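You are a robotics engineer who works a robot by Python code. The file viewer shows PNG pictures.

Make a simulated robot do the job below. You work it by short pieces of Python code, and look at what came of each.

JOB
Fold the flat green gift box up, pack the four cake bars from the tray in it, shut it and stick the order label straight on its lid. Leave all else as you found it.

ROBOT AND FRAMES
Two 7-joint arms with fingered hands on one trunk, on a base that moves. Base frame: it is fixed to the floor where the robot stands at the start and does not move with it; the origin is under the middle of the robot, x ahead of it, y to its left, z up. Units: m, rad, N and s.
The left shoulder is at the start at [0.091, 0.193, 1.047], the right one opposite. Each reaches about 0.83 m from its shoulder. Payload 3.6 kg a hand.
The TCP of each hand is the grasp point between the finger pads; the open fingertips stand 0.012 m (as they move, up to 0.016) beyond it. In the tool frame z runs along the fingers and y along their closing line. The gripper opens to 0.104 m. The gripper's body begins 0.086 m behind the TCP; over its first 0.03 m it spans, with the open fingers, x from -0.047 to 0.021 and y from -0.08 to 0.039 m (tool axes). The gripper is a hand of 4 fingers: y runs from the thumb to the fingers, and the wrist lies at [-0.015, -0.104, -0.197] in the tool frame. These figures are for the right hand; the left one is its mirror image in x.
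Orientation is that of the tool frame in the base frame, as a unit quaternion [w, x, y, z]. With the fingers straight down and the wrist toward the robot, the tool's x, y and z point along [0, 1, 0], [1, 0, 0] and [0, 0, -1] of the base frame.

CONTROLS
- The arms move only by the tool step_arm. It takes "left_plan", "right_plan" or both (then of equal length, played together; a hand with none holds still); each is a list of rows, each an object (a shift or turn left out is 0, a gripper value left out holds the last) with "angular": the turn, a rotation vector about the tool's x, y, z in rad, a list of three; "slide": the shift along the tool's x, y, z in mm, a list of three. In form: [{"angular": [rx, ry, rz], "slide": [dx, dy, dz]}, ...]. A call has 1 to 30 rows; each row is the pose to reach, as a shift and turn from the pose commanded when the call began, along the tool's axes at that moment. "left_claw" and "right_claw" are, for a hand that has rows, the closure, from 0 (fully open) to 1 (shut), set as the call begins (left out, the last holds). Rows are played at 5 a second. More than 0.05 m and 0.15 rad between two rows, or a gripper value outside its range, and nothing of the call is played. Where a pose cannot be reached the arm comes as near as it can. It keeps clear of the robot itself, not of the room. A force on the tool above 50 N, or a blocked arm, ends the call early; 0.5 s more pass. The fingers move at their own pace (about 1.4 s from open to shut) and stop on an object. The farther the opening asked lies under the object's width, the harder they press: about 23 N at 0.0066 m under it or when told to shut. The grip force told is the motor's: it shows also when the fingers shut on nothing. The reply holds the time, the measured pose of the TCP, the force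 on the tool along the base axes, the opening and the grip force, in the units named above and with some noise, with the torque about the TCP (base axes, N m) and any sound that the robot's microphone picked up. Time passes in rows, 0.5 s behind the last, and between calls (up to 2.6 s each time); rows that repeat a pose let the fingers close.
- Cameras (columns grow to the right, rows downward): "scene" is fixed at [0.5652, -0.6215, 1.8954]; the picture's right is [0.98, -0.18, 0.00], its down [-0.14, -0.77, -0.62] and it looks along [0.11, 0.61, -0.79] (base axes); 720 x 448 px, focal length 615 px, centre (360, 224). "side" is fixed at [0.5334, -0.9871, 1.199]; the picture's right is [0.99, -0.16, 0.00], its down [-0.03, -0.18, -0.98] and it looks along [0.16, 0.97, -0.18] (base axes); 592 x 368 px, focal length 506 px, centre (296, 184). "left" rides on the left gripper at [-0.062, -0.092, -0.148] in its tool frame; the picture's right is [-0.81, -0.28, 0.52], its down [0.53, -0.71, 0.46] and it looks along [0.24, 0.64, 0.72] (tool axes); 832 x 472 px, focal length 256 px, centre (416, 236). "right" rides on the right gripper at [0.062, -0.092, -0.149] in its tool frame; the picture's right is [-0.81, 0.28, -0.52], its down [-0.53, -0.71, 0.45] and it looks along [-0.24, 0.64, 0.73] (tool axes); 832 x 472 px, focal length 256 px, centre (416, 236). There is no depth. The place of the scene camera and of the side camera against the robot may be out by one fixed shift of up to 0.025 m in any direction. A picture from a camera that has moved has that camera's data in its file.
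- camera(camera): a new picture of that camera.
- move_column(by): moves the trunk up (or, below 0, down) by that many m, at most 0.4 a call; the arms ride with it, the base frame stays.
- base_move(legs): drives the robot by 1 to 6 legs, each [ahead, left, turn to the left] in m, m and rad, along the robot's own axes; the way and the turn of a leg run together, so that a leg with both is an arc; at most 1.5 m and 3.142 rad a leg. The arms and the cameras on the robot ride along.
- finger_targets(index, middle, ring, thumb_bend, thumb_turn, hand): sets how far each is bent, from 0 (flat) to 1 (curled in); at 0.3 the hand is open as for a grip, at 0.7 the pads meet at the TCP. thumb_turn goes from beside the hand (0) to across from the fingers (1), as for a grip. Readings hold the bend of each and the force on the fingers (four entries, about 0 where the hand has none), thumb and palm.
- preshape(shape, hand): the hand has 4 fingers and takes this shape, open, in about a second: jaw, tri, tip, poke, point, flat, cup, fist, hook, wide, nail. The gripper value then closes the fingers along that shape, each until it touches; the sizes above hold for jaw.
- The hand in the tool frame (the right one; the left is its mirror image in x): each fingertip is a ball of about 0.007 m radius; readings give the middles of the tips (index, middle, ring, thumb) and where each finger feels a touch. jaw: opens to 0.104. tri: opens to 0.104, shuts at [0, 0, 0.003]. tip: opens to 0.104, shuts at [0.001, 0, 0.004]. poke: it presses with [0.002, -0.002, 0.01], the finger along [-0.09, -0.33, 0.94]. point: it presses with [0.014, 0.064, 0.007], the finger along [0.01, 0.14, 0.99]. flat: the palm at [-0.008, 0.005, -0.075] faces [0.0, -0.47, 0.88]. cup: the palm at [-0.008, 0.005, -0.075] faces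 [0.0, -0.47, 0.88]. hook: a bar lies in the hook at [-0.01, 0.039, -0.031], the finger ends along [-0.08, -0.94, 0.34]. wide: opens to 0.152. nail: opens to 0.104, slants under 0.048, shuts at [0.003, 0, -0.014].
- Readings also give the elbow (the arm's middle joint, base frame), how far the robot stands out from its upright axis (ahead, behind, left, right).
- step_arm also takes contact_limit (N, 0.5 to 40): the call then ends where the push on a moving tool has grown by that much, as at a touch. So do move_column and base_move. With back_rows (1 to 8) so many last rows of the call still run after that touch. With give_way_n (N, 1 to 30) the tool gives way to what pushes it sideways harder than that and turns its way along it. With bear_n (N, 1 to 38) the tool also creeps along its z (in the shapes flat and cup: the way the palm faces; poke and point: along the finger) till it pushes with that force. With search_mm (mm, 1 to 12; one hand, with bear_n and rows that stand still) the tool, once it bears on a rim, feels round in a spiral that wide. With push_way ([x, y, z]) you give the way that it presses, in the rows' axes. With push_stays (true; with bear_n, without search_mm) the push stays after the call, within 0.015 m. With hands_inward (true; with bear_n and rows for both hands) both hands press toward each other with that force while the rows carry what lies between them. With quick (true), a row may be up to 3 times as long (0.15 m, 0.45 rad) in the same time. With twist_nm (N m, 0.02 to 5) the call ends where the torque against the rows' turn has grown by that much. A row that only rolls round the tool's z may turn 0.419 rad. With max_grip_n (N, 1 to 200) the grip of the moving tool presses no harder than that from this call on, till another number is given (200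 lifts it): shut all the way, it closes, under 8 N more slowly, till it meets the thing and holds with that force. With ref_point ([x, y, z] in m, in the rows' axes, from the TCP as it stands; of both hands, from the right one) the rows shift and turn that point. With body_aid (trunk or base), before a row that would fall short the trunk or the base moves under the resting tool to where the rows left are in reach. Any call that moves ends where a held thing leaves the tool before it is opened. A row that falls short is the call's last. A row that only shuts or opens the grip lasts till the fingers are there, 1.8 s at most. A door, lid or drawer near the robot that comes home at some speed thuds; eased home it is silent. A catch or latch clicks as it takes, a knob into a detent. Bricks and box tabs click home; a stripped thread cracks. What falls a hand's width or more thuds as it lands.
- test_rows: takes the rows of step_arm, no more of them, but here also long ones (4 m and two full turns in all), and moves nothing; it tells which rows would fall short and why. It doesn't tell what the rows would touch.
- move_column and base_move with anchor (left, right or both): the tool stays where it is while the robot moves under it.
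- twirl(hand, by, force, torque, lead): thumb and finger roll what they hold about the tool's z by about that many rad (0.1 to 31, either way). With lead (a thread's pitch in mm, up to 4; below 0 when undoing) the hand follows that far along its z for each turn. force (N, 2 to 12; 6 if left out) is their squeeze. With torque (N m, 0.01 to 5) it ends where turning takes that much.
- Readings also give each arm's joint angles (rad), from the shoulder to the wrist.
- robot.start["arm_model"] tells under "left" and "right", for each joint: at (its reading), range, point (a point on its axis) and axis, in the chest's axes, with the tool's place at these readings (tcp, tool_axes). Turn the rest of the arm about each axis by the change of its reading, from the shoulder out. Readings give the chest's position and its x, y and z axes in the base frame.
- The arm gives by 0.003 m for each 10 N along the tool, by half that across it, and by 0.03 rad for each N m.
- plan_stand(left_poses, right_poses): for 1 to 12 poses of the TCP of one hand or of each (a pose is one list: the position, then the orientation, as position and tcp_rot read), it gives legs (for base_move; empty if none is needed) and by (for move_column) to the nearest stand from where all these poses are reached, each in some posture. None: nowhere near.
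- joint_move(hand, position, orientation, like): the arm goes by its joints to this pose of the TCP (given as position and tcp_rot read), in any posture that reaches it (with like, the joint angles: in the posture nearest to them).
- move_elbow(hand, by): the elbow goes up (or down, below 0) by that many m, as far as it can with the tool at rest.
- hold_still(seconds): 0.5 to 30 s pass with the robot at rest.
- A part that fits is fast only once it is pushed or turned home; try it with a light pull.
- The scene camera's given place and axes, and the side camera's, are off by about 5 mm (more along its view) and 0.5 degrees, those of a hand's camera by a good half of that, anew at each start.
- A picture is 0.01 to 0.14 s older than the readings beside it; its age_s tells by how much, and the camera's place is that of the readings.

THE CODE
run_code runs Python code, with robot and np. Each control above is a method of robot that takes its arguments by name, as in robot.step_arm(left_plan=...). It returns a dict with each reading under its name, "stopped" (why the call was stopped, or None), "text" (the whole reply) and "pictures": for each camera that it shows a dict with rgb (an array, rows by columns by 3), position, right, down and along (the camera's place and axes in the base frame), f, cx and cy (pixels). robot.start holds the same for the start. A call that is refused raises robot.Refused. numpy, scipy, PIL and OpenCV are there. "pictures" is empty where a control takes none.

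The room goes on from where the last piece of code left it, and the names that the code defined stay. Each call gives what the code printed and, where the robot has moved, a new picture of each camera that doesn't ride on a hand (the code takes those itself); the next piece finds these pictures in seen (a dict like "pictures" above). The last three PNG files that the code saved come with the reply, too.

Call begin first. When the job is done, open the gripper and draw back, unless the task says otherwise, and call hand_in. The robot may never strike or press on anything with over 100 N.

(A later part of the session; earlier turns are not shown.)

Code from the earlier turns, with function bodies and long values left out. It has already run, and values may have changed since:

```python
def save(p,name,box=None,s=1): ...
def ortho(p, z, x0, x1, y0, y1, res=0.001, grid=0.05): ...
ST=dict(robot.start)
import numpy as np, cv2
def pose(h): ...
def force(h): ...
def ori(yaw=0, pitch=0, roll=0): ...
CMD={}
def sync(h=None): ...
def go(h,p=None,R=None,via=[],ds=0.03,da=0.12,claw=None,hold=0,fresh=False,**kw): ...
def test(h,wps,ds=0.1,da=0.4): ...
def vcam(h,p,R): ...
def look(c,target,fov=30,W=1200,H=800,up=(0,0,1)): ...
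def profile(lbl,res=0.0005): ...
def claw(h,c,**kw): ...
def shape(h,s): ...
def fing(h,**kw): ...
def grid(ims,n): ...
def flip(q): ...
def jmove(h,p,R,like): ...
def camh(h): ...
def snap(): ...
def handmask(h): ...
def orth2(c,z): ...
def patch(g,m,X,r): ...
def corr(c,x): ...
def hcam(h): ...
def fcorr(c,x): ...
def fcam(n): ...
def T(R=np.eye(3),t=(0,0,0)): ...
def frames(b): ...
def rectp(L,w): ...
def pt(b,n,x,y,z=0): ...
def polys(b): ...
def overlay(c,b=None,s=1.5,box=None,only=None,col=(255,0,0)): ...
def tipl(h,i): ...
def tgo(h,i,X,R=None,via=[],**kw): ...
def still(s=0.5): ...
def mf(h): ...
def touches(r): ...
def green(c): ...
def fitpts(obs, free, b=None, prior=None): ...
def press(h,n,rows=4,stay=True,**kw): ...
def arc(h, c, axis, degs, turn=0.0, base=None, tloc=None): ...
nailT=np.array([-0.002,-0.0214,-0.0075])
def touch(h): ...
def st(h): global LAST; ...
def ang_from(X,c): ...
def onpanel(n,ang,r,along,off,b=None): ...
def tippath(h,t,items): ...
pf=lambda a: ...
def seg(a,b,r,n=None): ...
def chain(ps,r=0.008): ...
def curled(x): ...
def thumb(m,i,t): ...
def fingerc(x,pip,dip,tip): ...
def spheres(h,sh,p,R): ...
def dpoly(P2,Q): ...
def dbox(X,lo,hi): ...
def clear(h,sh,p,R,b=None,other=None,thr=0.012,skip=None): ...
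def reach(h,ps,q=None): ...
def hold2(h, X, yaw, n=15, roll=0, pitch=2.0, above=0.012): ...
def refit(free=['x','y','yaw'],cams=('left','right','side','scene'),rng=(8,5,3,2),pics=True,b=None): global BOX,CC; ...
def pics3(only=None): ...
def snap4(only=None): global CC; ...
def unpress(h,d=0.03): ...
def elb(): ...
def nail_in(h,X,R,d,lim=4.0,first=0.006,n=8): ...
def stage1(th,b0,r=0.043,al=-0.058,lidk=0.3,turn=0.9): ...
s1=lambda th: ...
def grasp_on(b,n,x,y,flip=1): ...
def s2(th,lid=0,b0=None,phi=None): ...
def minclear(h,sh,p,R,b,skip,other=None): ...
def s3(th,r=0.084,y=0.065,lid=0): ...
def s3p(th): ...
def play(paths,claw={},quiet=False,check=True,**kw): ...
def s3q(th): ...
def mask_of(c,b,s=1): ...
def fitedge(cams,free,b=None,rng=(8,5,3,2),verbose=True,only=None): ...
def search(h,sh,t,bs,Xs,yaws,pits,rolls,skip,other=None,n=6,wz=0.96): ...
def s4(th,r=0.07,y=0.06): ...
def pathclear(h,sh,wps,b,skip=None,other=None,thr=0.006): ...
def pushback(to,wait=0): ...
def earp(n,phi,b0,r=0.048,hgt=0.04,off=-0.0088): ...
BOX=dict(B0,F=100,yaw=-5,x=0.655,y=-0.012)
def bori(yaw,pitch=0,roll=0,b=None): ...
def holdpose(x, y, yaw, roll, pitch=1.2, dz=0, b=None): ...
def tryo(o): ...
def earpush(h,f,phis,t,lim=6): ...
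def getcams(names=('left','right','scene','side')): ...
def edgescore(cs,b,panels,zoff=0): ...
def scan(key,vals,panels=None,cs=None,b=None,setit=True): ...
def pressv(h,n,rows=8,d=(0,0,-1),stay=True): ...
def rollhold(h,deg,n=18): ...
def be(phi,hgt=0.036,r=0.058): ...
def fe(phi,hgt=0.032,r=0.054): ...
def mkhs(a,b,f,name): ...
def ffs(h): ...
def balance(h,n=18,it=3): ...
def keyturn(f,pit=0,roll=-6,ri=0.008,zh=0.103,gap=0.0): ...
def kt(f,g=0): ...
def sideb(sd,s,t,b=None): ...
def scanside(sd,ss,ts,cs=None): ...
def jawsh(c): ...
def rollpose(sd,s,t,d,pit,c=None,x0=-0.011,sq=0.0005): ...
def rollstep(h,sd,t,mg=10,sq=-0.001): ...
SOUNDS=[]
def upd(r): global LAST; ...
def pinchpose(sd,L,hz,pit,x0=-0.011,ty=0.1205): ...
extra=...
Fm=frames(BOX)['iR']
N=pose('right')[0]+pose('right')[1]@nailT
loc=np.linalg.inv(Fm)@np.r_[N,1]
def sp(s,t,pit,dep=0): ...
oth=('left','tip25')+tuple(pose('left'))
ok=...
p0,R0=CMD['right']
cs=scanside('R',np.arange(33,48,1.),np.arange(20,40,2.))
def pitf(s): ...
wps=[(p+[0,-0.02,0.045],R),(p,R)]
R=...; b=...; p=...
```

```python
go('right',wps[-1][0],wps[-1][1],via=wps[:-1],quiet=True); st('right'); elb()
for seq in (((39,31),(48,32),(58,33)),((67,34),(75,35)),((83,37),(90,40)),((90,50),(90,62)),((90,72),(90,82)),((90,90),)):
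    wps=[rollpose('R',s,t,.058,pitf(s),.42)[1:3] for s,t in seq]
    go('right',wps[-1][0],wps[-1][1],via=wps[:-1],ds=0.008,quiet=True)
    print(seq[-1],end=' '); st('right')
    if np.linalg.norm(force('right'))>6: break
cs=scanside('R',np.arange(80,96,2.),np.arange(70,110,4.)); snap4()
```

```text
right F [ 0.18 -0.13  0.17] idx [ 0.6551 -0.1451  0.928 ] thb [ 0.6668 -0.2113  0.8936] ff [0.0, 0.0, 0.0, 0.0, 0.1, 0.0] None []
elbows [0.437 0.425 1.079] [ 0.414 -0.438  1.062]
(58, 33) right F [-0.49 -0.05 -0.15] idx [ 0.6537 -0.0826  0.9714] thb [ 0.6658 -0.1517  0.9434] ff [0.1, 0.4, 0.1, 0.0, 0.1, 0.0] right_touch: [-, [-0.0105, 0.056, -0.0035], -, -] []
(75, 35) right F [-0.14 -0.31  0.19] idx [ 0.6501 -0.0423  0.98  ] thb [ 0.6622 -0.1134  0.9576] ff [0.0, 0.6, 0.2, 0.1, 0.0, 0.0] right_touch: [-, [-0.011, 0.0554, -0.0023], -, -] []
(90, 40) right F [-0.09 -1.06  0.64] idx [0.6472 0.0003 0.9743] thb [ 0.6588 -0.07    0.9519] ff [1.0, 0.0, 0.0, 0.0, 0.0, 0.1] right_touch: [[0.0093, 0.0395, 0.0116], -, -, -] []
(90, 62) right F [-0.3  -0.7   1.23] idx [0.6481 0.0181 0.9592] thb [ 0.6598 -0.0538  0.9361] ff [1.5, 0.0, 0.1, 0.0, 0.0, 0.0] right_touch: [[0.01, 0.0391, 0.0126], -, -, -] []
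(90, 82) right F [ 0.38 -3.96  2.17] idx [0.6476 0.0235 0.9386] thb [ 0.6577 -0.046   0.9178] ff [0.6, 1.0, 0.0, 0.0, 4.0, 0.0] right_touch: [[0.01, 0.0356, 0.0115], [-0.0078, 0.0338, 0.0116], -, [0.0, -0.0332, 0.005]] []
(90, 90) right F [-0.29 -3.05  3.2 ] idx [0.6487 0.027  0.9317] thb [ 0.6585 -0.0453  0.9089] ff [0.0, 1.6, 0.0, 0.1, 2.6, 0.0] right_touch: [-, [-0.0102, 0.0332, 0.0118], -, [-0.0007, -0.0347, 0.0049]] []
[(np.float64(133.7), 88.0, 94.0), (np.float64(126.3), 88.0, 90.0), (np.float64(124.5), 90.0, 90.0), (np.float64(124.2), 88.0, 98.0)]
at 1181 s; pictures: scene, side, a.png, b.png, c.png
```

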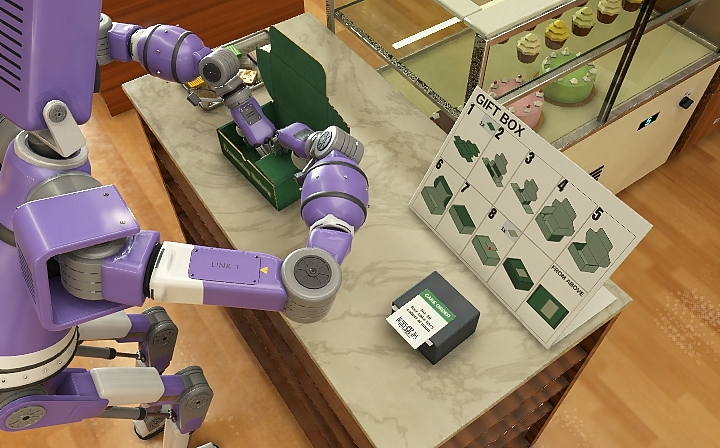

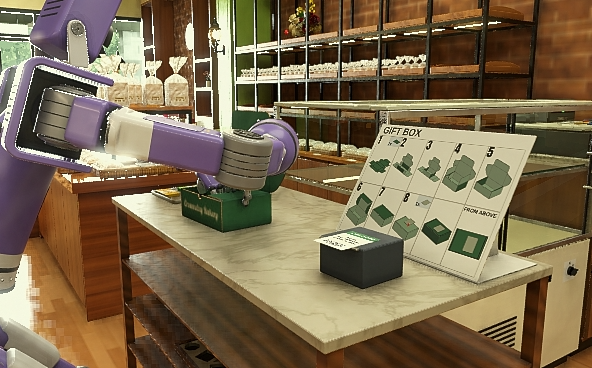

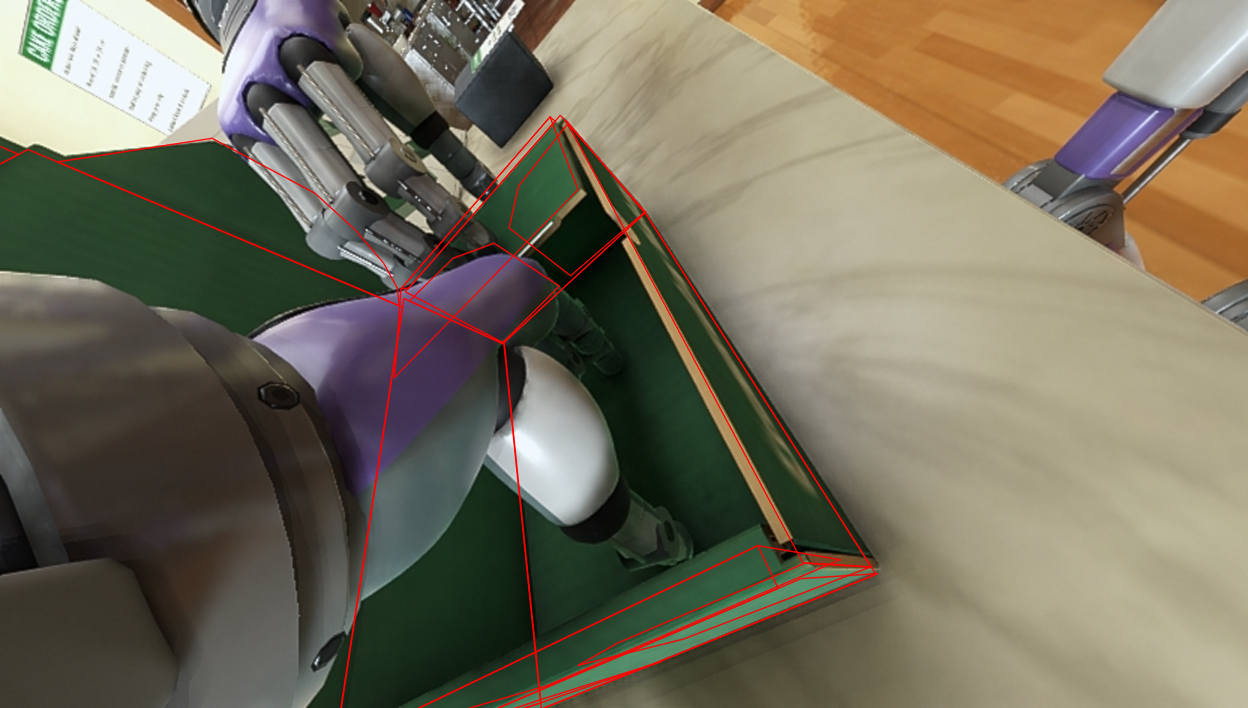

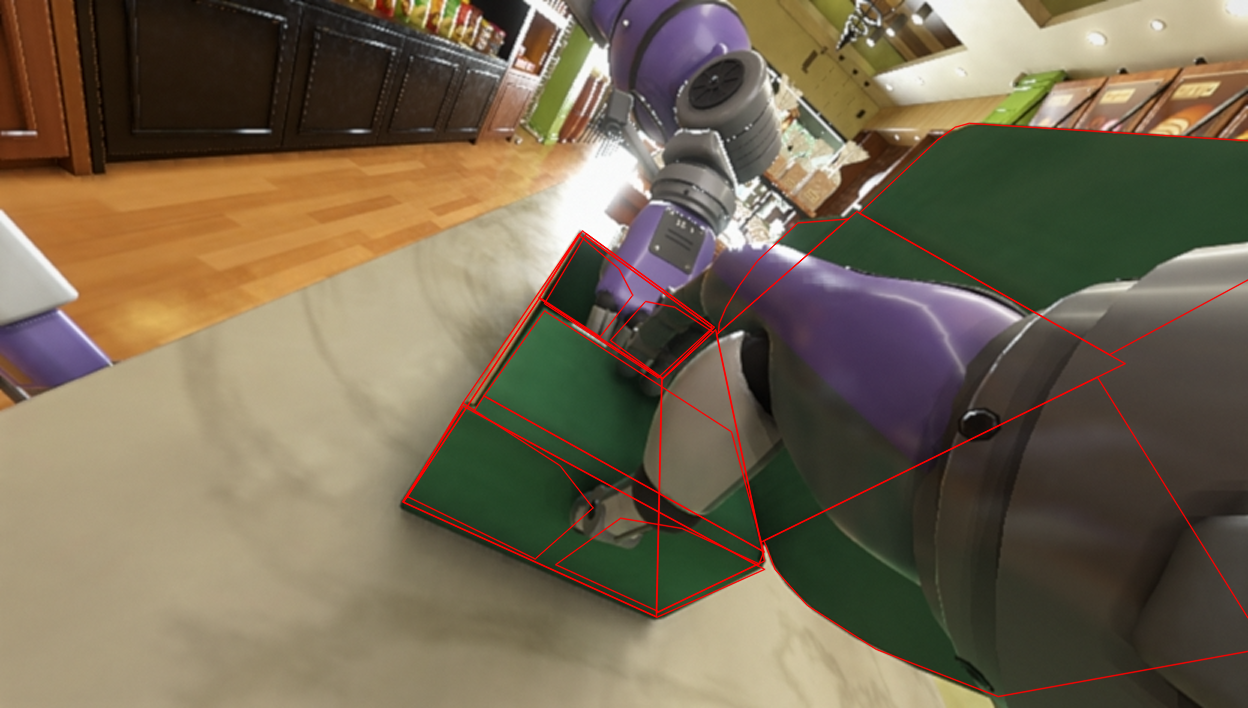

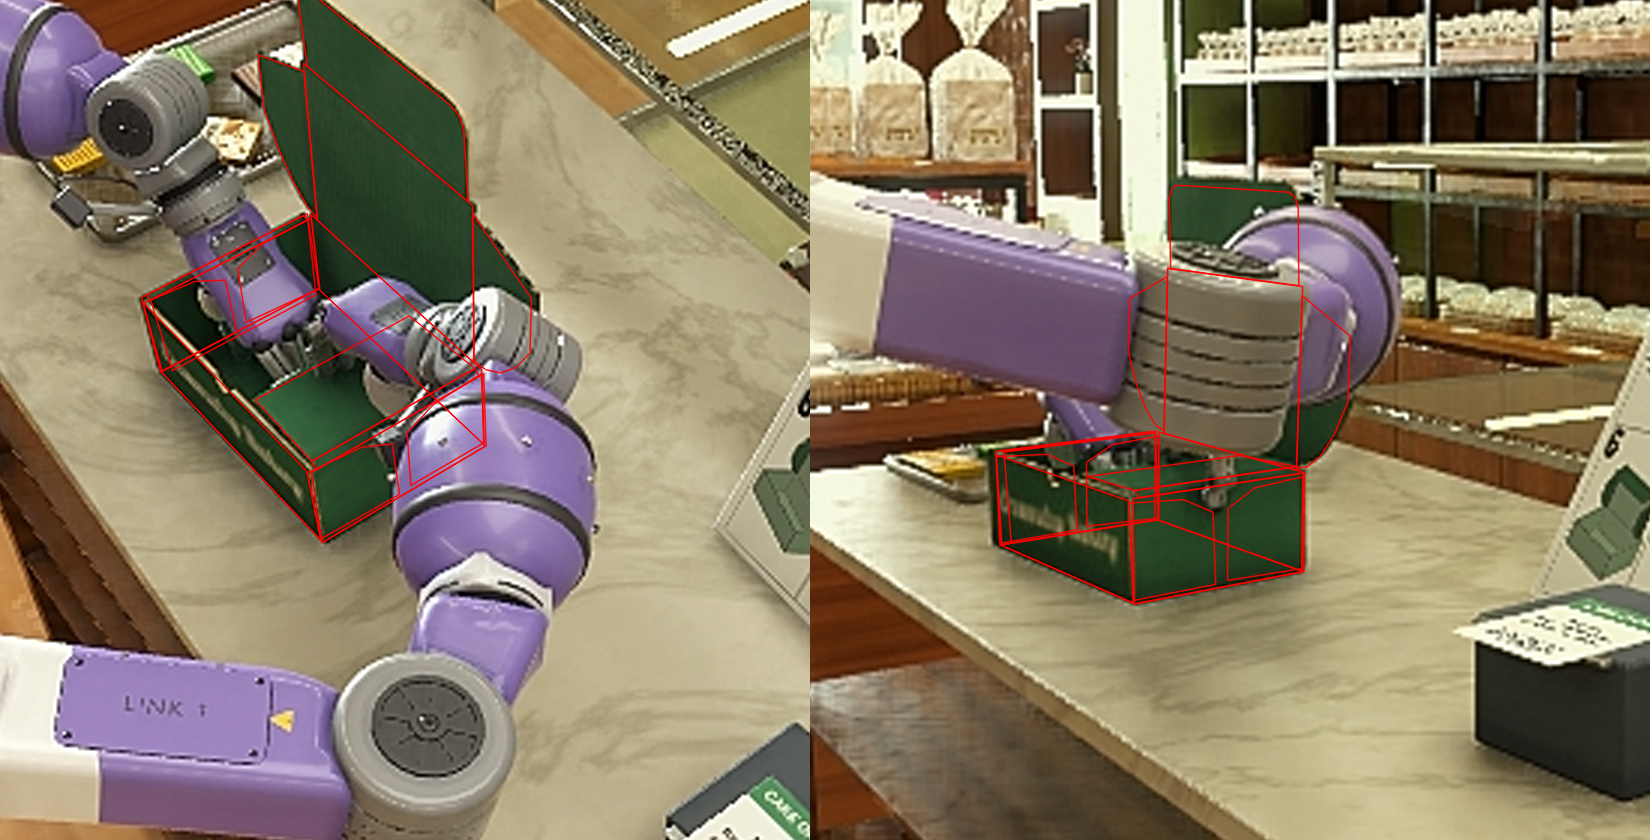

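```python
ok=True
for t in (102,112,121,130,139,148,155):
    rollstep('right','R',t,sq=-0.0025)
    if max(ffs('right'))>8 or np.linalg.norm(force('right'))>8: ok=False; break
if ok:
    p,R=pinchpose('R',0.046,0.021,-3,ty=0.122)
    go('right',p,R,claw=0.70,ds=0.004,quiet=True,hold=1); st('right')
    p,R=pinchpose('R',0.038,0.021,-2,ty=0.121)
    go('right',p,R,claw=0.8,ds=0.002,quiet=True,hold=2,max_grip_n=10); st('right')
    p,R=pinchpose('R',0.032,0.0225,4,ty=0.121)
    go('right',p,R,claw=1.0,ds=0.001,da=0.03,quiet=True,hold=3,max_grip_n=16); st('right'); print(ST['right_opening'])
    p,R=pinchpose('R',0.028,0.023,9,ty=0.121)
    go('right',p,R,claw=1.0,ds=0.001,da=0.03,quiet=True,hold=3,max_grip_n=200); st('right'); print(ST['right_opening'])
cs=getcams()
save(look(cs['left'],pt(BOX,'bot',-0.03,-0.095,0.03),35),'a.png')
save(look(cs['right'],pt(BOX,'bot',-0.05,-0.1,0.07),50),'b.png')
```

```text
102 0.4 0.0601 right F [ 0.79 -2.14  1.58] idx [0.6473 0.0267 0.9189] thb [ 0.6581 -0.0471  0.8989] ff [0.0, 1.2, 0.1, 0.0, 1.9, 0.1] right_touch: [-, [-0.0113, 0.034, 0.012], -, [-0.0008, -0.0348, 0.0047]] []
112 0.42 0.0601 right F [ 0.22 -1.39  2.57] idx [0.6458 0.0267 0.9094] thb [ 0.6567 -0.0479  0.8928] ff [0.0, 1.3, 0.0, 0.0, 1.7, 0.0] right_touch: [-, [-0.0123, 0.0347, 0.012], -, [-0.0009, -0.0336, 0.0037]] []
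121 0.46 0.054 right F [ 0.14 -2.44  2.92] idx [0.647  0.0222 0.9004] thb [ 0.6573 -0.0474  0.8865] ff [0.1, 1.1, 0.0, 0.1, 2.0, 0.1] right_touch: [-, [-0.0144, 0.0316, 0.0121], -, [-0.0005, -0.0303, 0.0038]] []
130 0.51 0.0461 right F [ 0.05 -3.36  3.45] idx [0.6474 0.0183 0.8918] thb [ 0.6579 -0.0473  0.8838] ff [0.0, 0.3, 0.8, 0.0, 2.4, 0.0] right_touch: [-, [-0.0121, 0.0267, 0.0101], [-0.029, 0.0241, 0.0062], [0.0006, -0.0283, 0.0037]] []
139 0.57 0.0424 right F [ 0.6  -3.23  3.69] idx [0.6475 0.0113 0.8866] thb [ 0.6577 -0.0476  0.8798] ff [0.0, 0.9, 0.4, 0.1, 2.2, 0.0] right_touch: [-, [-0.0135, 0.024, 0.0104], -, [0.0002, -0.0259, 0.0035]] []
148 0.64 0.0382 right F [-0.04 -3.26  3.43] idx [0.6479 0.0059 0.8847] thb [ 0.6571 -0.0461  0.8816] ff [0.1, 0.5, 0.9, 0.1, 2.5, 0.0] right_touch: [-, [-0.0116, 0.0185, 0.0072], [-0.0271, 0.0168, 0.0034], [-0.0002, -0.0226, 0.0037]] []
155 0.7 0.0346 right F [ 0.4  -4.21  3.89] idx [ 0.6466 -0.0007  0.8804] thb [ 0.6555 -0.0476  0.8782] ff [0.4, 1.1, 0.3, 0.0, 2.8, 0.1] right_touch: [[0.0063, 0.0157, 0.0062], [-0.0107, 0.0159, 0.0057], -, [-0.0008, -0.0193, 0.003]] []
right F [ 0.12 -1.18  2.14] idx [ 0.6485 -0.0019  0.8597] thb [ 0.6583 -0.0459  0.8633] ff [0.4, 0.4, 0.7, 0.0, 3.8, 0.0] right_touch: [[0.0062, 0.0135, 0.0062], [-0.0111, 0.0141, 0.0057], [-0.0279, 0.0133, 0.0029], [-0.0002, -0.019, 0.0034]] []
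right F [ 0.23 -2.33  0.76] idx [ 0.6489 -0.0079  0.8607] thb [ 0.6578 -0.0479  0.8619] ff [3.3, 2.4, 0.6, 0.1, 8.9, 0.0] right_touch: [[0.0053, 0.0142, 0.0052], [-0.0113, 0.0127, 0.0064], [-0.0282, 0.0122, 0.0025], [0.0005, -0.016, 0.0037]] []
right F [ 1.5  -2.06  0.07] idx [ 0.6479 -0.0109  0.8638] thb [ 0.6559 -0.0455  0.8635] ff [4.7, 3.0, 1.1, 0.1, 12.3, 0.1] right_touch: [[0.0062, 0.0111, 0.0043], [-0.0111, 0.0107, 0.0045], [-0.0271, 0.0101, 0.0013], [-0.0004, -0.0142, 0.0035]] []
0.022
right F [ 1.1  -4.93 -1.73] idx [ 0.6492 -0.0206  0.8654] thb [ 0.6555 -0.0468  0.863 ] ff [6.9, 3.3, 1.2, 0.1, 17.4, 0.0] right_touch: [[0.0048, 0.0063, 0.0034], [-0.0108, 0.0055, 0.0031], [-0.0273, 0.0059, -0.0013], [-0.0004, -0.0112, 0.0031]] []
0.0136
at 1200 s; pictures: scene, side, a.png, b.png
```

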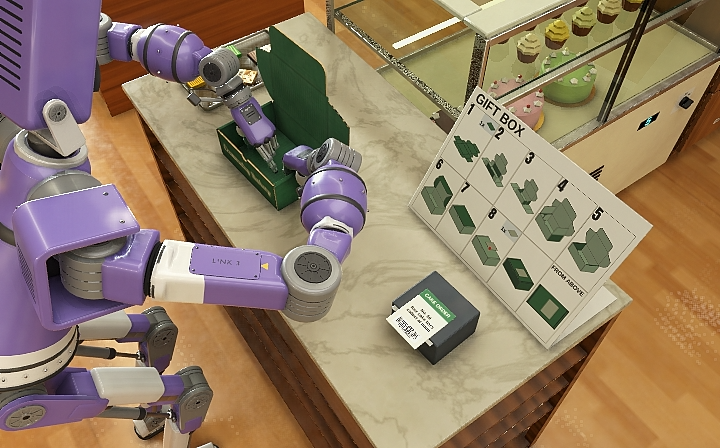

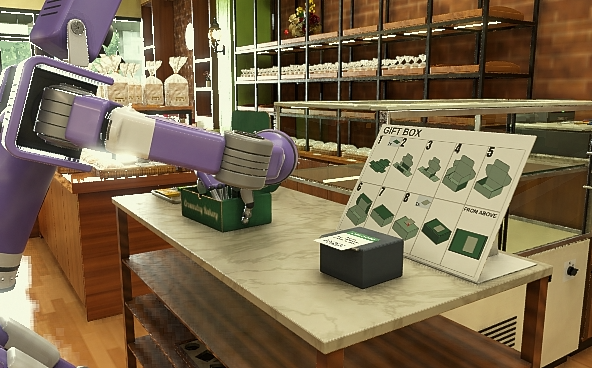

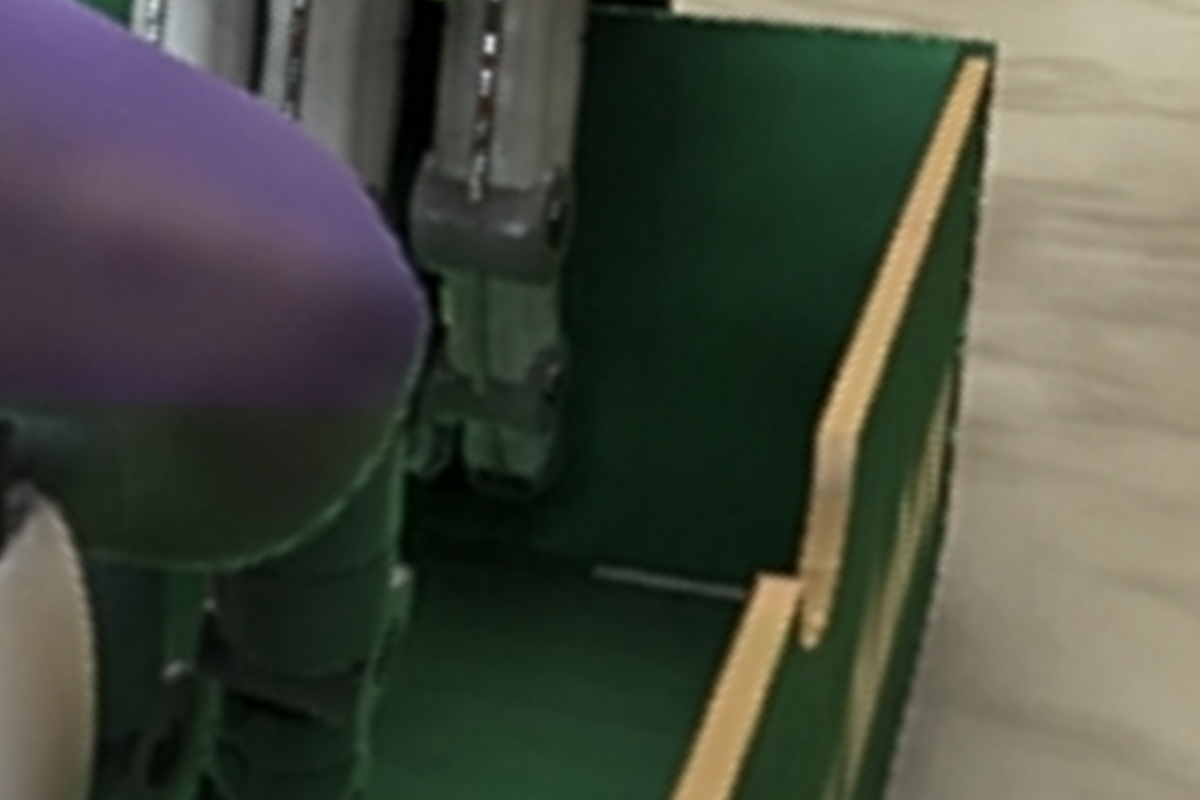

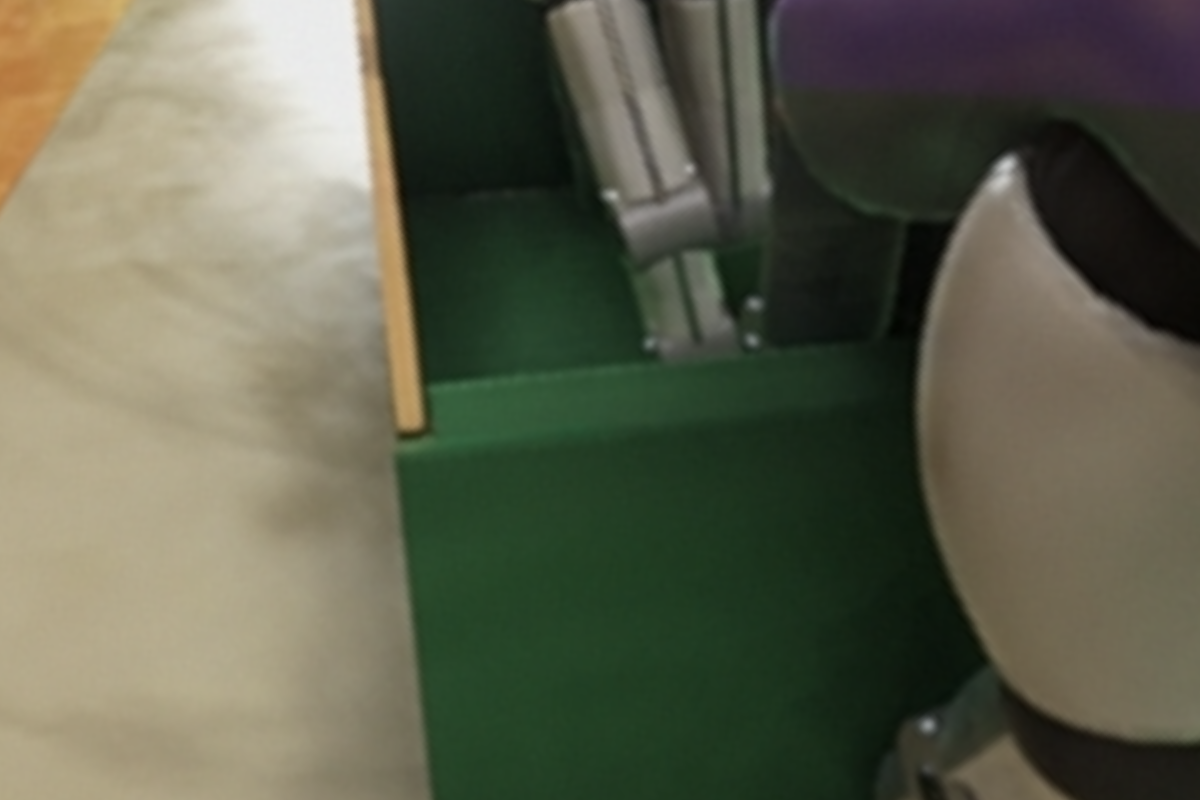

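```python
n0=len(SOUNDS)
for pit,hz in ((11,0.023),(7,0.023),(4,0.0225),(0,0.022)):
    p,R=pinchpose('R',0.024,hz,pit,ty=0.121)
    go('right',p,R,ds=0.001,da=0.03,quiet=True,hold=2); print(pit,ST['right_opening'],end=' '); st('right')
print(SOUNDS[n0:])
cs=getcams()
save(look(cs['left'],pt(BOX,'bot',-0.03,-0.095,0.03),35),'a.png')
```

```text
11 0.0092 right F [ 1.56 -4.94 -2.13] idx [ 0.6492 -0.0263  0.8656] thb [ 0.6565 -0.045   0.8619] ff [8.2, 4.6, 0.8, 0.0, 19.0, 0.1] right_touch: [[0.0065, 0.0026, 0.0028], [-0.0102, 0.0028, 0.0023], [-0.0277, 0.0036, -0.0019], [-0.0001, -0.0066, 0.0035]] []
7 0.0079 right F [ 0.87 -4.71 -1.29] idx [ 0.6496 -0.0239  0.8657] thb [ 0.656  -0.0439  0.8639] ff [7.3, 4.3, 1.8, 0.1, 18.4, 0.0] right_touch: [[0.0052, 0.0017, 0.0023], [-0.012, 0.0023, 0.0015], [-0.0269, 0.0022, -0.0006], [-0.0003, -0.0075, 0.0037]] []
4 0.0073 right F [ 0.29 -3.83 -0.88] idx [ 0.6496 -0.0239  0.865 ] thb [ 0.6561 -0.044   0.8643] ff [7.5, 3.6, 2.7, 0.1, 17.7, 0.1] right_touch: [[0.0051, 0.0019, 0.0027], [-0.0101, 0.0023, 0.0017], [-0.0282, 0.0027, -0.0025], [-0.0001, -0.0072, 0.001]] []
  ♪ heard: click, click
0 0.0069 right F [ 0.71 -5.12 -0.04] idx [ 0.6497 -0.0257  0.8639] thb [ 0.6569 -0.0436  0.8635] ff [8.4, 3.9, 2.3, 0.0, 19.6, 0.0] right_touch: [[0.0065, 0.0018, 0.002], [-0.0113, 0.002, 0.002], [-0.0269, 0.002, -0.0005], [0.0001, -0.0073, 0.0018]] []
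[(1205.4, 'heard: click, click')]
at 1206 s; pictures: scene, side, a.png
```

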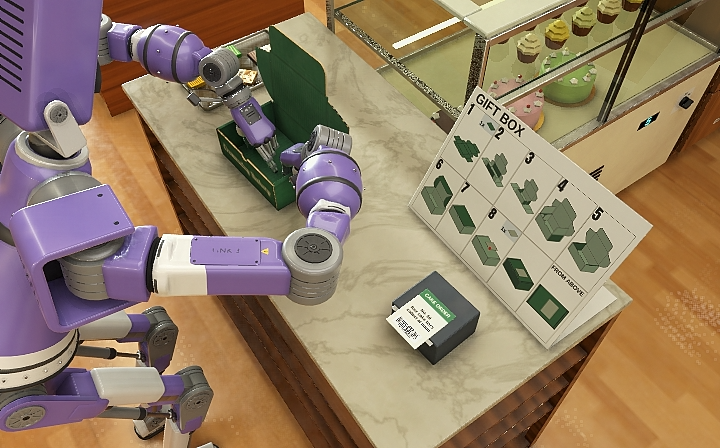

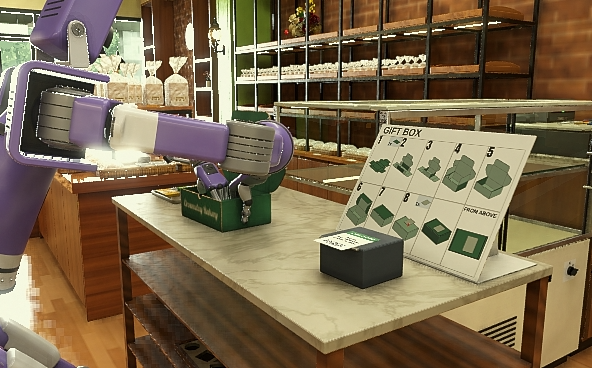

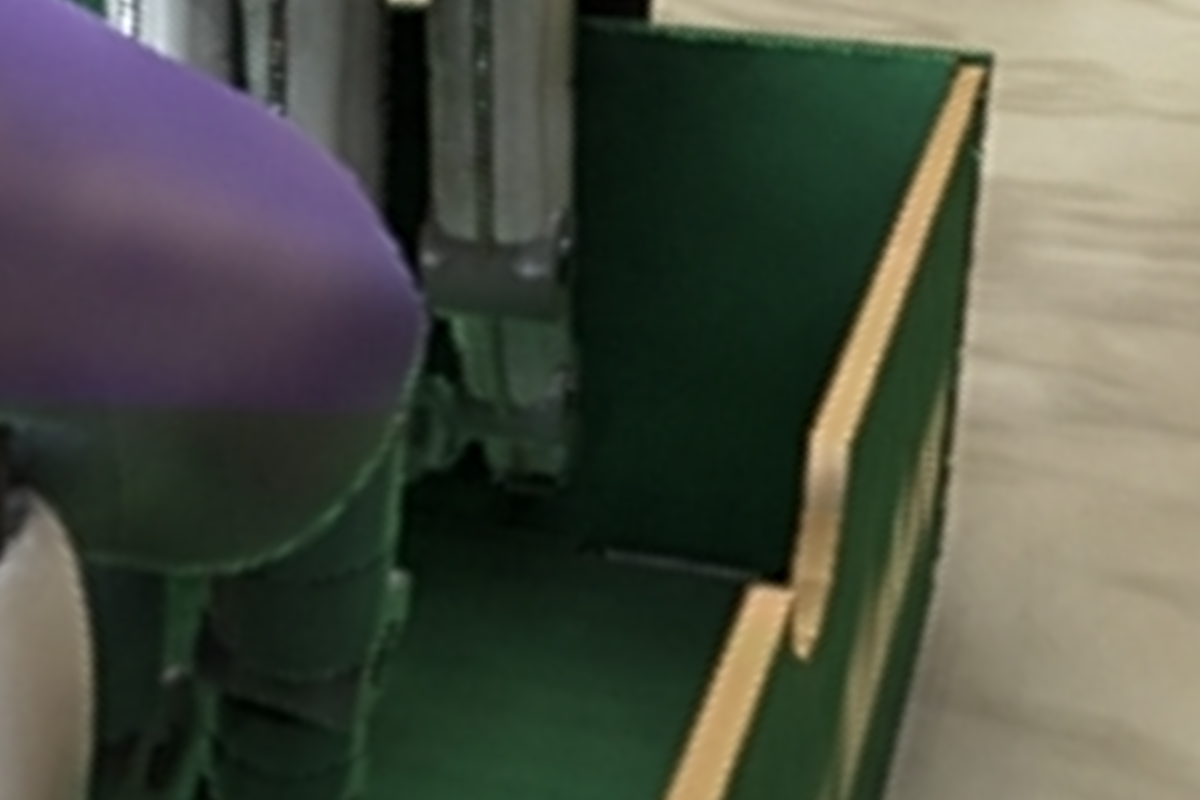

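```python
p,R=pinchpose('R',0.022,0.0215,-4,ty=0.121)
go('right',p,R,ds=0.001,da=0.03,quiet=True,hold=2); st('right')
claw('right',0.72); still(1); st('right')
BOX.update(sideb('R',90,180))
sync(); p0,R0=CMD['right']
go('right',np.array([0.63,-0.13,1.02]),ori(75,-10),via=[(p0+[0,0,0.085],R0)],quiet=True)
unpress('left',0.012); sync(); p0,R0=CMD['left']
go('left',np.array([0.61,0.24,1.03]),ori(-70,-10),via=[(p0+[0,-0.005,0.10],R0)],quiet=True)
refit(['x','y','yaw','B','lid','F'])
```

```text
right F [ 2.1  -3.97 -0.02] idx [ 0.6493 -0.0244  0.8633] thb [ 0.6566 -0.0436  0.864 ] ff [8.1, 4.2, 2.3, 0.0, 19.0, 0.0] right_touch: [[0.0059, 0.0021, 0.0028], [-0.0108, 0.002, 0.003], [-0.0271, 0.0025, -0.0008], [0.0007, -0.0069, 0.0022]] []
  ♪ heard: click, click
right F [-0.19  0.64 -0.03] idx [ 0.6498 -0.0118  0.8589] thb [ 0.6589 -0.0555  0.8631] ff [0.0, 0.0, 0.1, 0.0, 0.0, 0.1] None []
{'x': 0.6604, 'y': 0.0778, 'yaw': 4.1, 'B': 87.9, 'lid': -0.8, 'F': 92.9} n [178, 177, 355, 248] med 0.44
at 1217 s; pictures: scene, side, a.png, b.png, c.png
```

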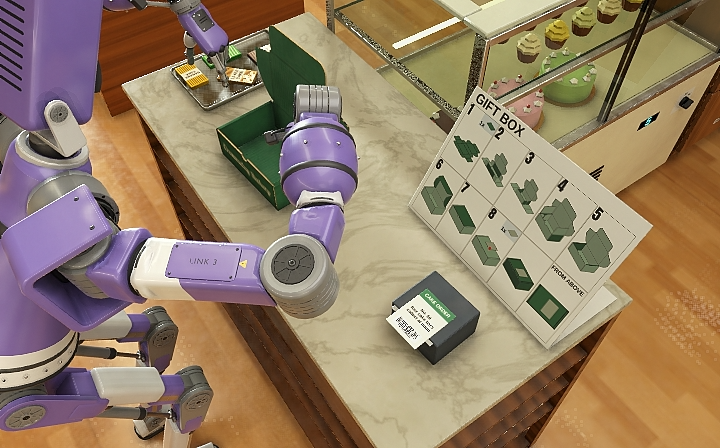

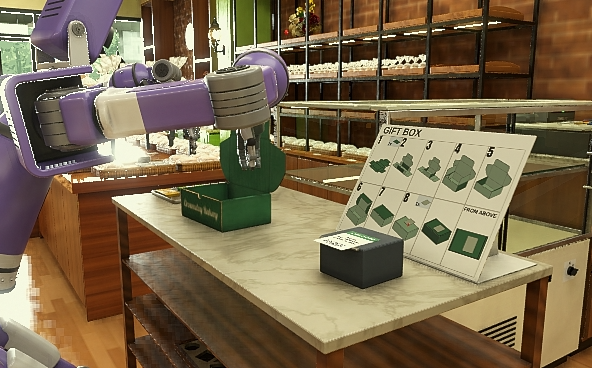

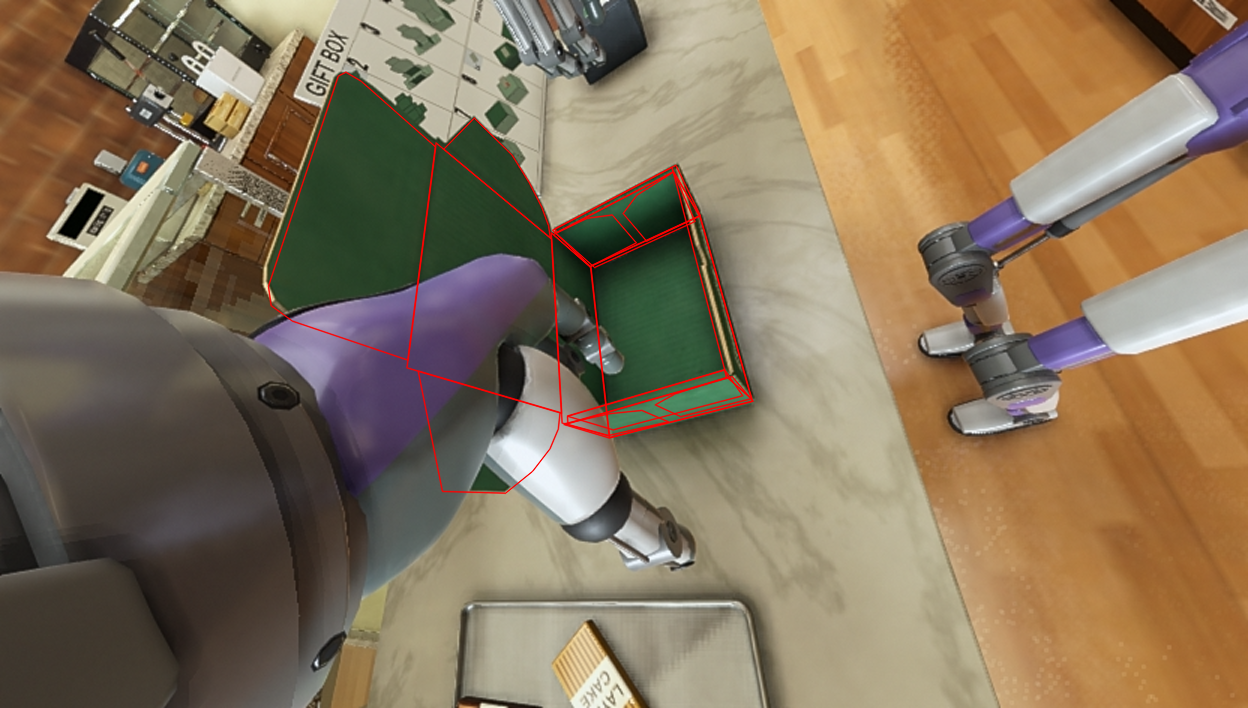

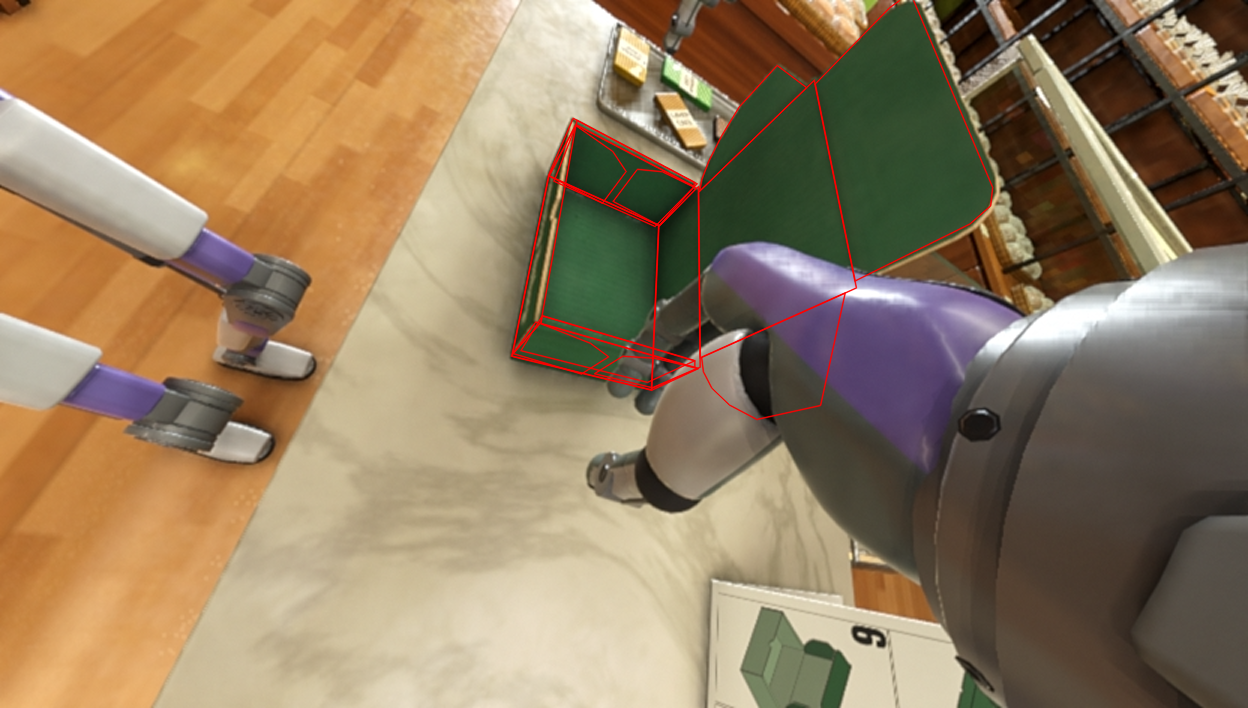

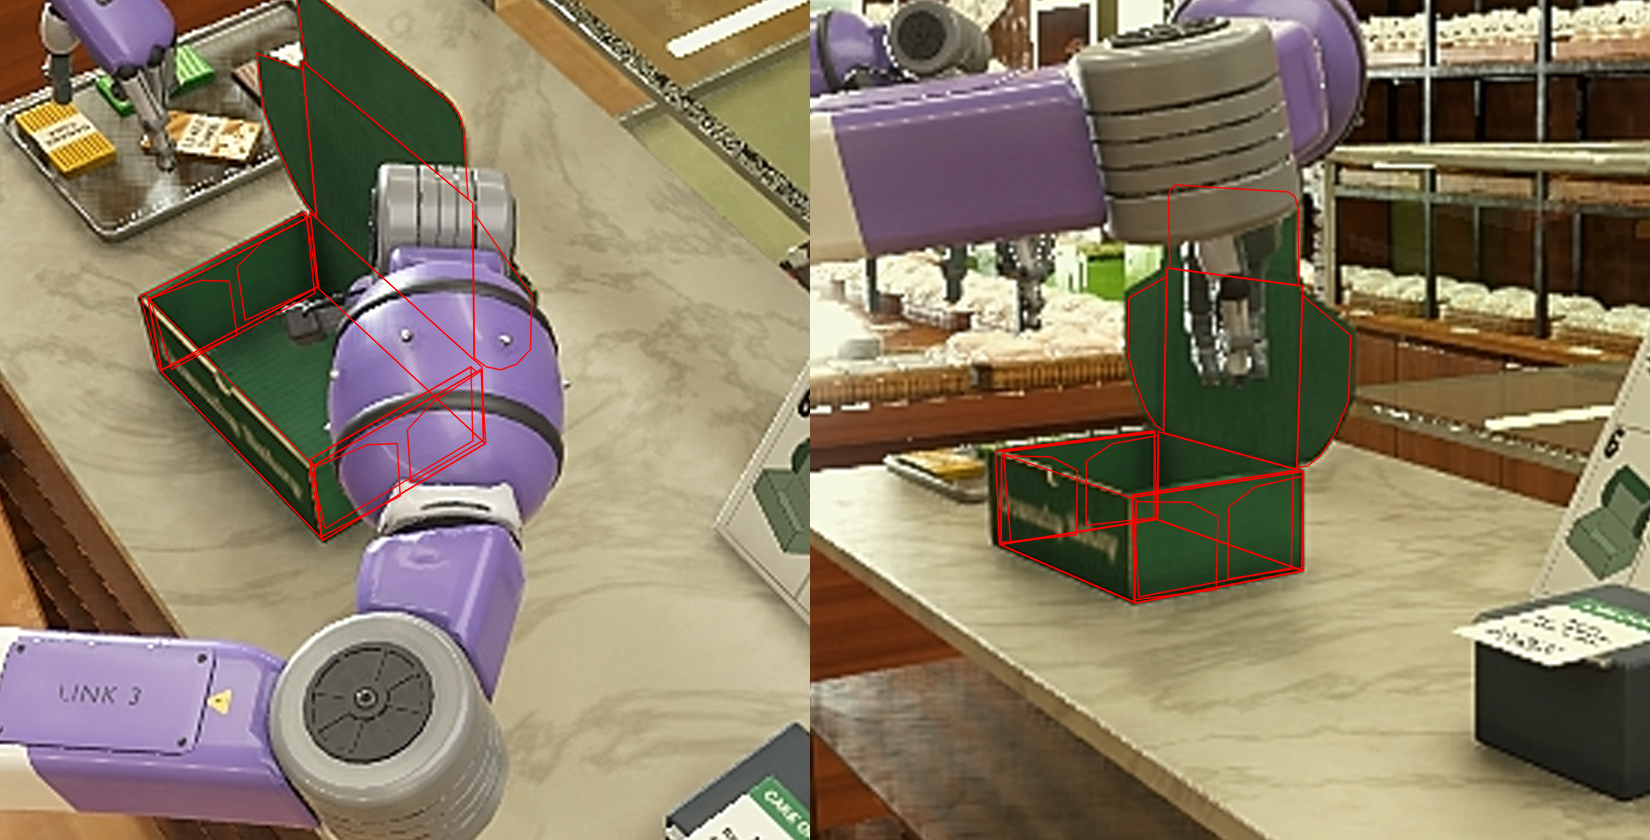

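```python
BOX['F']=90.5
shape('left','jaw'); claw('left',0.0)
go('left',np.array([0.70,0.34,1.02]),ori(-20,-22),quiet=True); elb()
cA=hcam('left')
go('left',np.array([0.76,0.42,1.0]),ori(-15,-20),quiet=True); elb()
cB=hcam('left')
save(cA,'a.png',s=1.5); save(cB,'b.png',s=1.5)
o=ortho(cA,0.86,0.57,0.93,0.31,0.58,0.0004,0.02); o.save('c.png') if hasattr(o,'save') else save(o,'c.png')
```

```text
elbows [0.419 0.444 1.166] [ 0.447 -0.421  1.181]
elbows [0.454 0.418 1.163] [ 0.447 -0.421  1.181]
at 1222 s; pictures: scene, side, a.png, b.png, c.png
```

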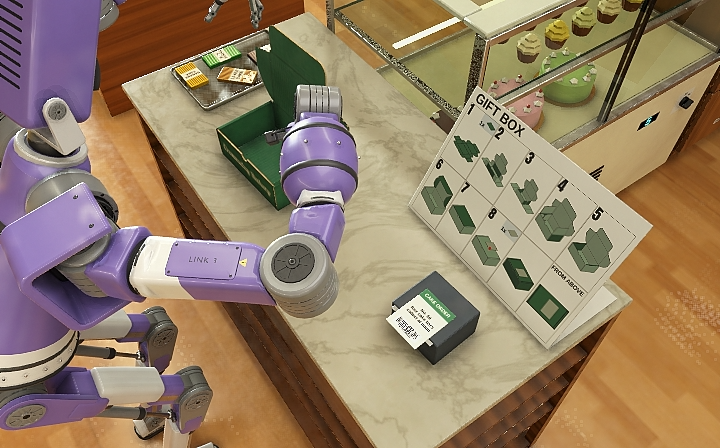

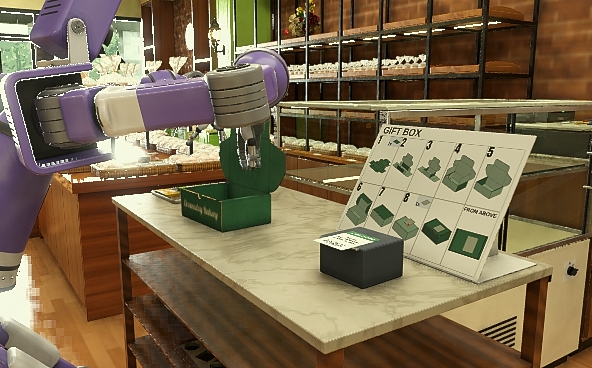

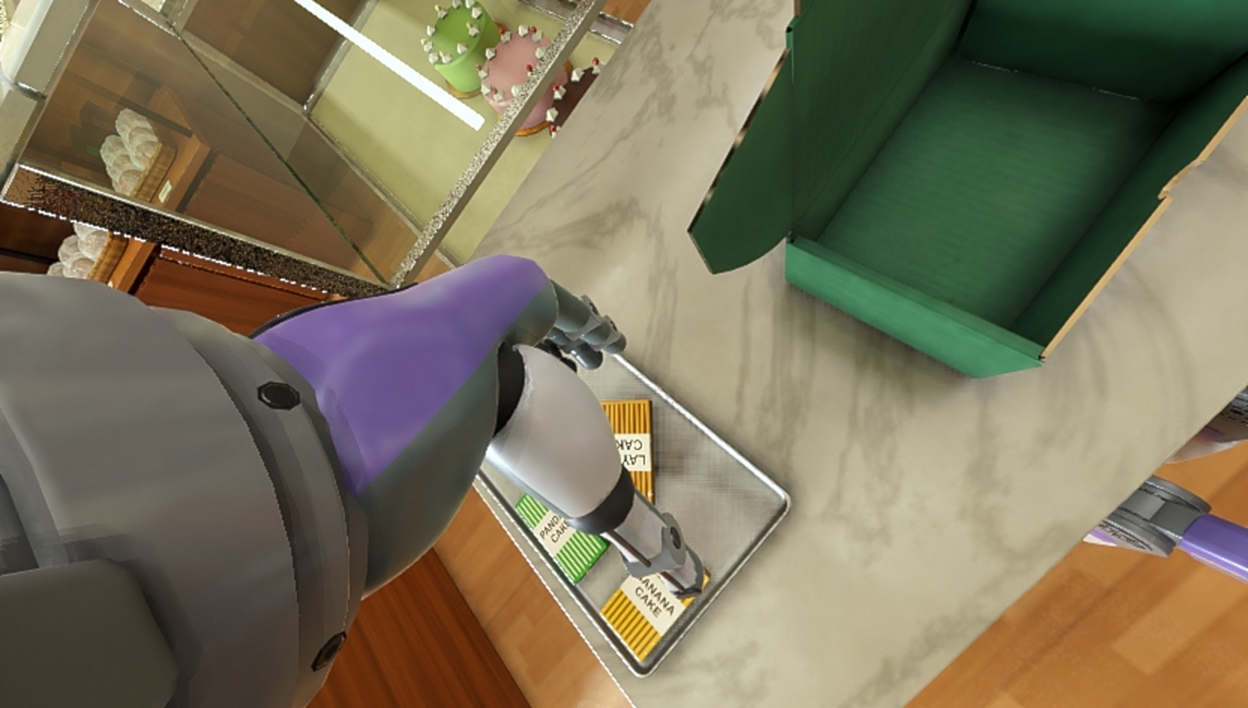

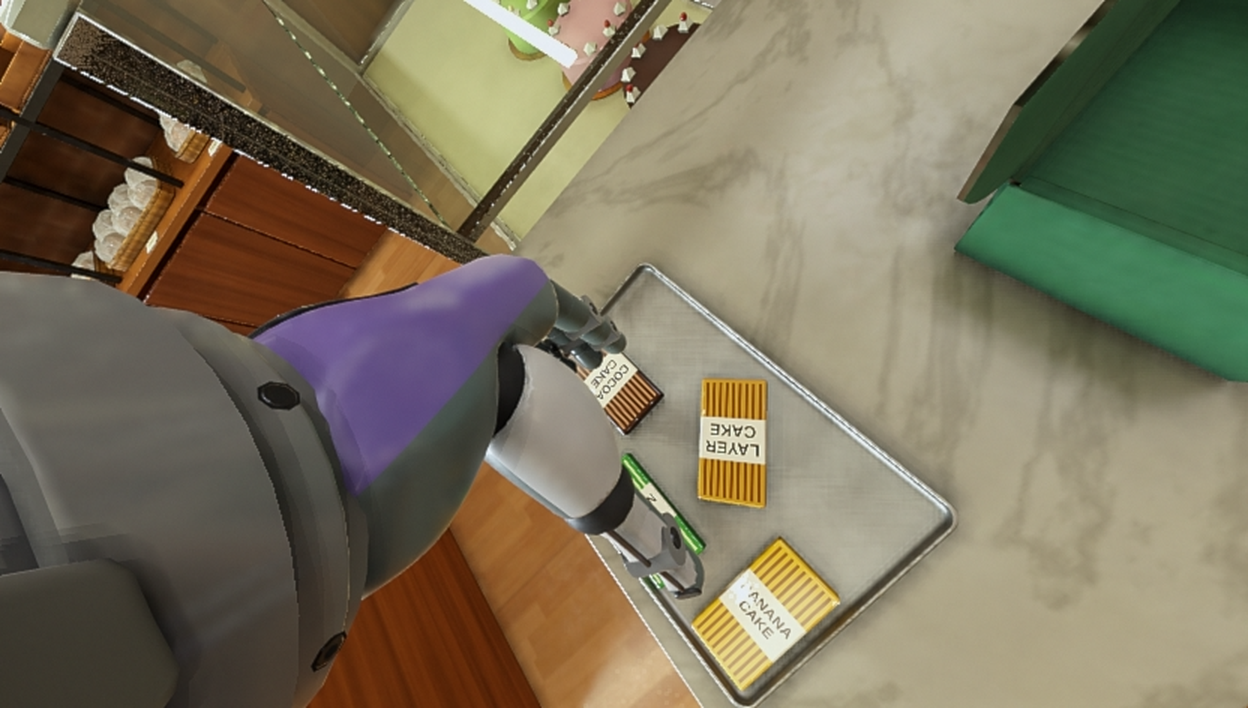

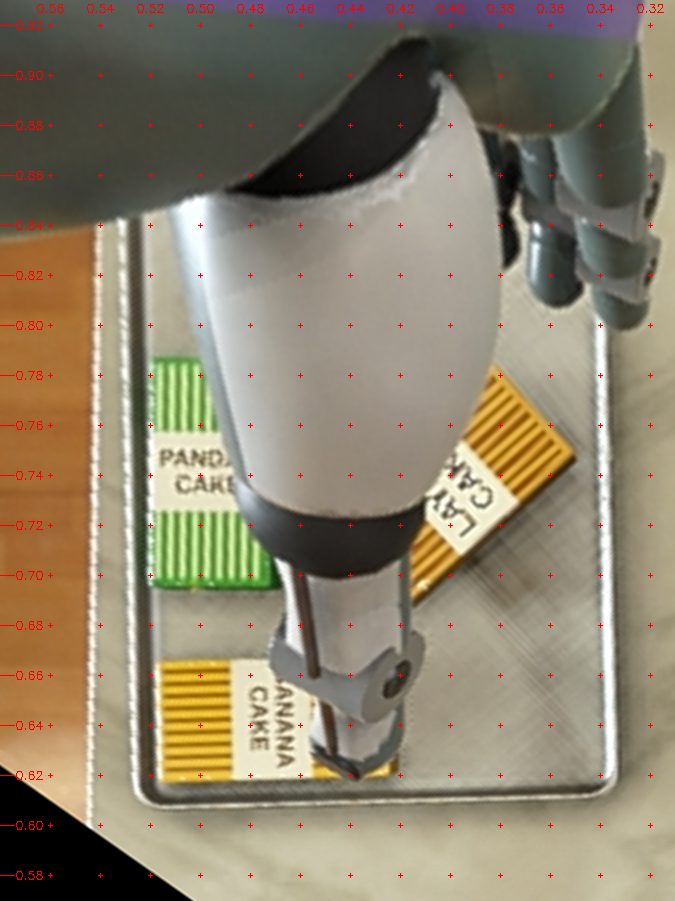

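```python
go('left',np.array([0.80,0.55,0.99]),ori(-10,-15),quiet=True); elb()
cC=hcam('left')
go('left',np.array([0.68,0.60,0.99]),ori(-10,-5),quiet=True); elb()
cD=hcam('left')
for c,n in ((cC,'a.png'),(cD,'b.png')):
    o=ortho(c,0.858,0.58,0.92,0.31,0.57,0.0003,0.02); o.save(n) if hasattr(o,'save') else save(o,n)
save(cC,'c.png',s=1.5)
print(cC['position'],cD['position'])
```

```text
Traceback (most recent call last):
  File "code144", line 2, in <module>
    go('left',np.array([0.80,0.55,0.99]),ori(-10,-15),quiet=True); elb()
    ~~^^^^^^^^^^^^^^^^^^^^^^^^^^^^^^^^^^^^^^^^^^^^^^^^^^^^^^^^^^^
  File "code62", line 8, in play
    if not t.startswith('every row'): raise RuntimeError(h+': '+t[:400])
                                      ^^^^^^^^^^^^^^^^^^^^^^^^^^^^^^^^^^
RuntimeError: left: left hand would fall short: row 3, 4, 5 (row 3: the arm is stretched; short by 0.014 m and 0.017 rad; no clear posture reaches the last pose from here; it does with the base 0.071 m ahead and 0.071 to the left; it does with the tool turned by [0.436, -0.262, -0.087] rad about the base axes; with body_aid the robot looks for a place from which the rows are in reach)
left fingertips at the last pose
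at 1222 s; pictures: scene, side
```

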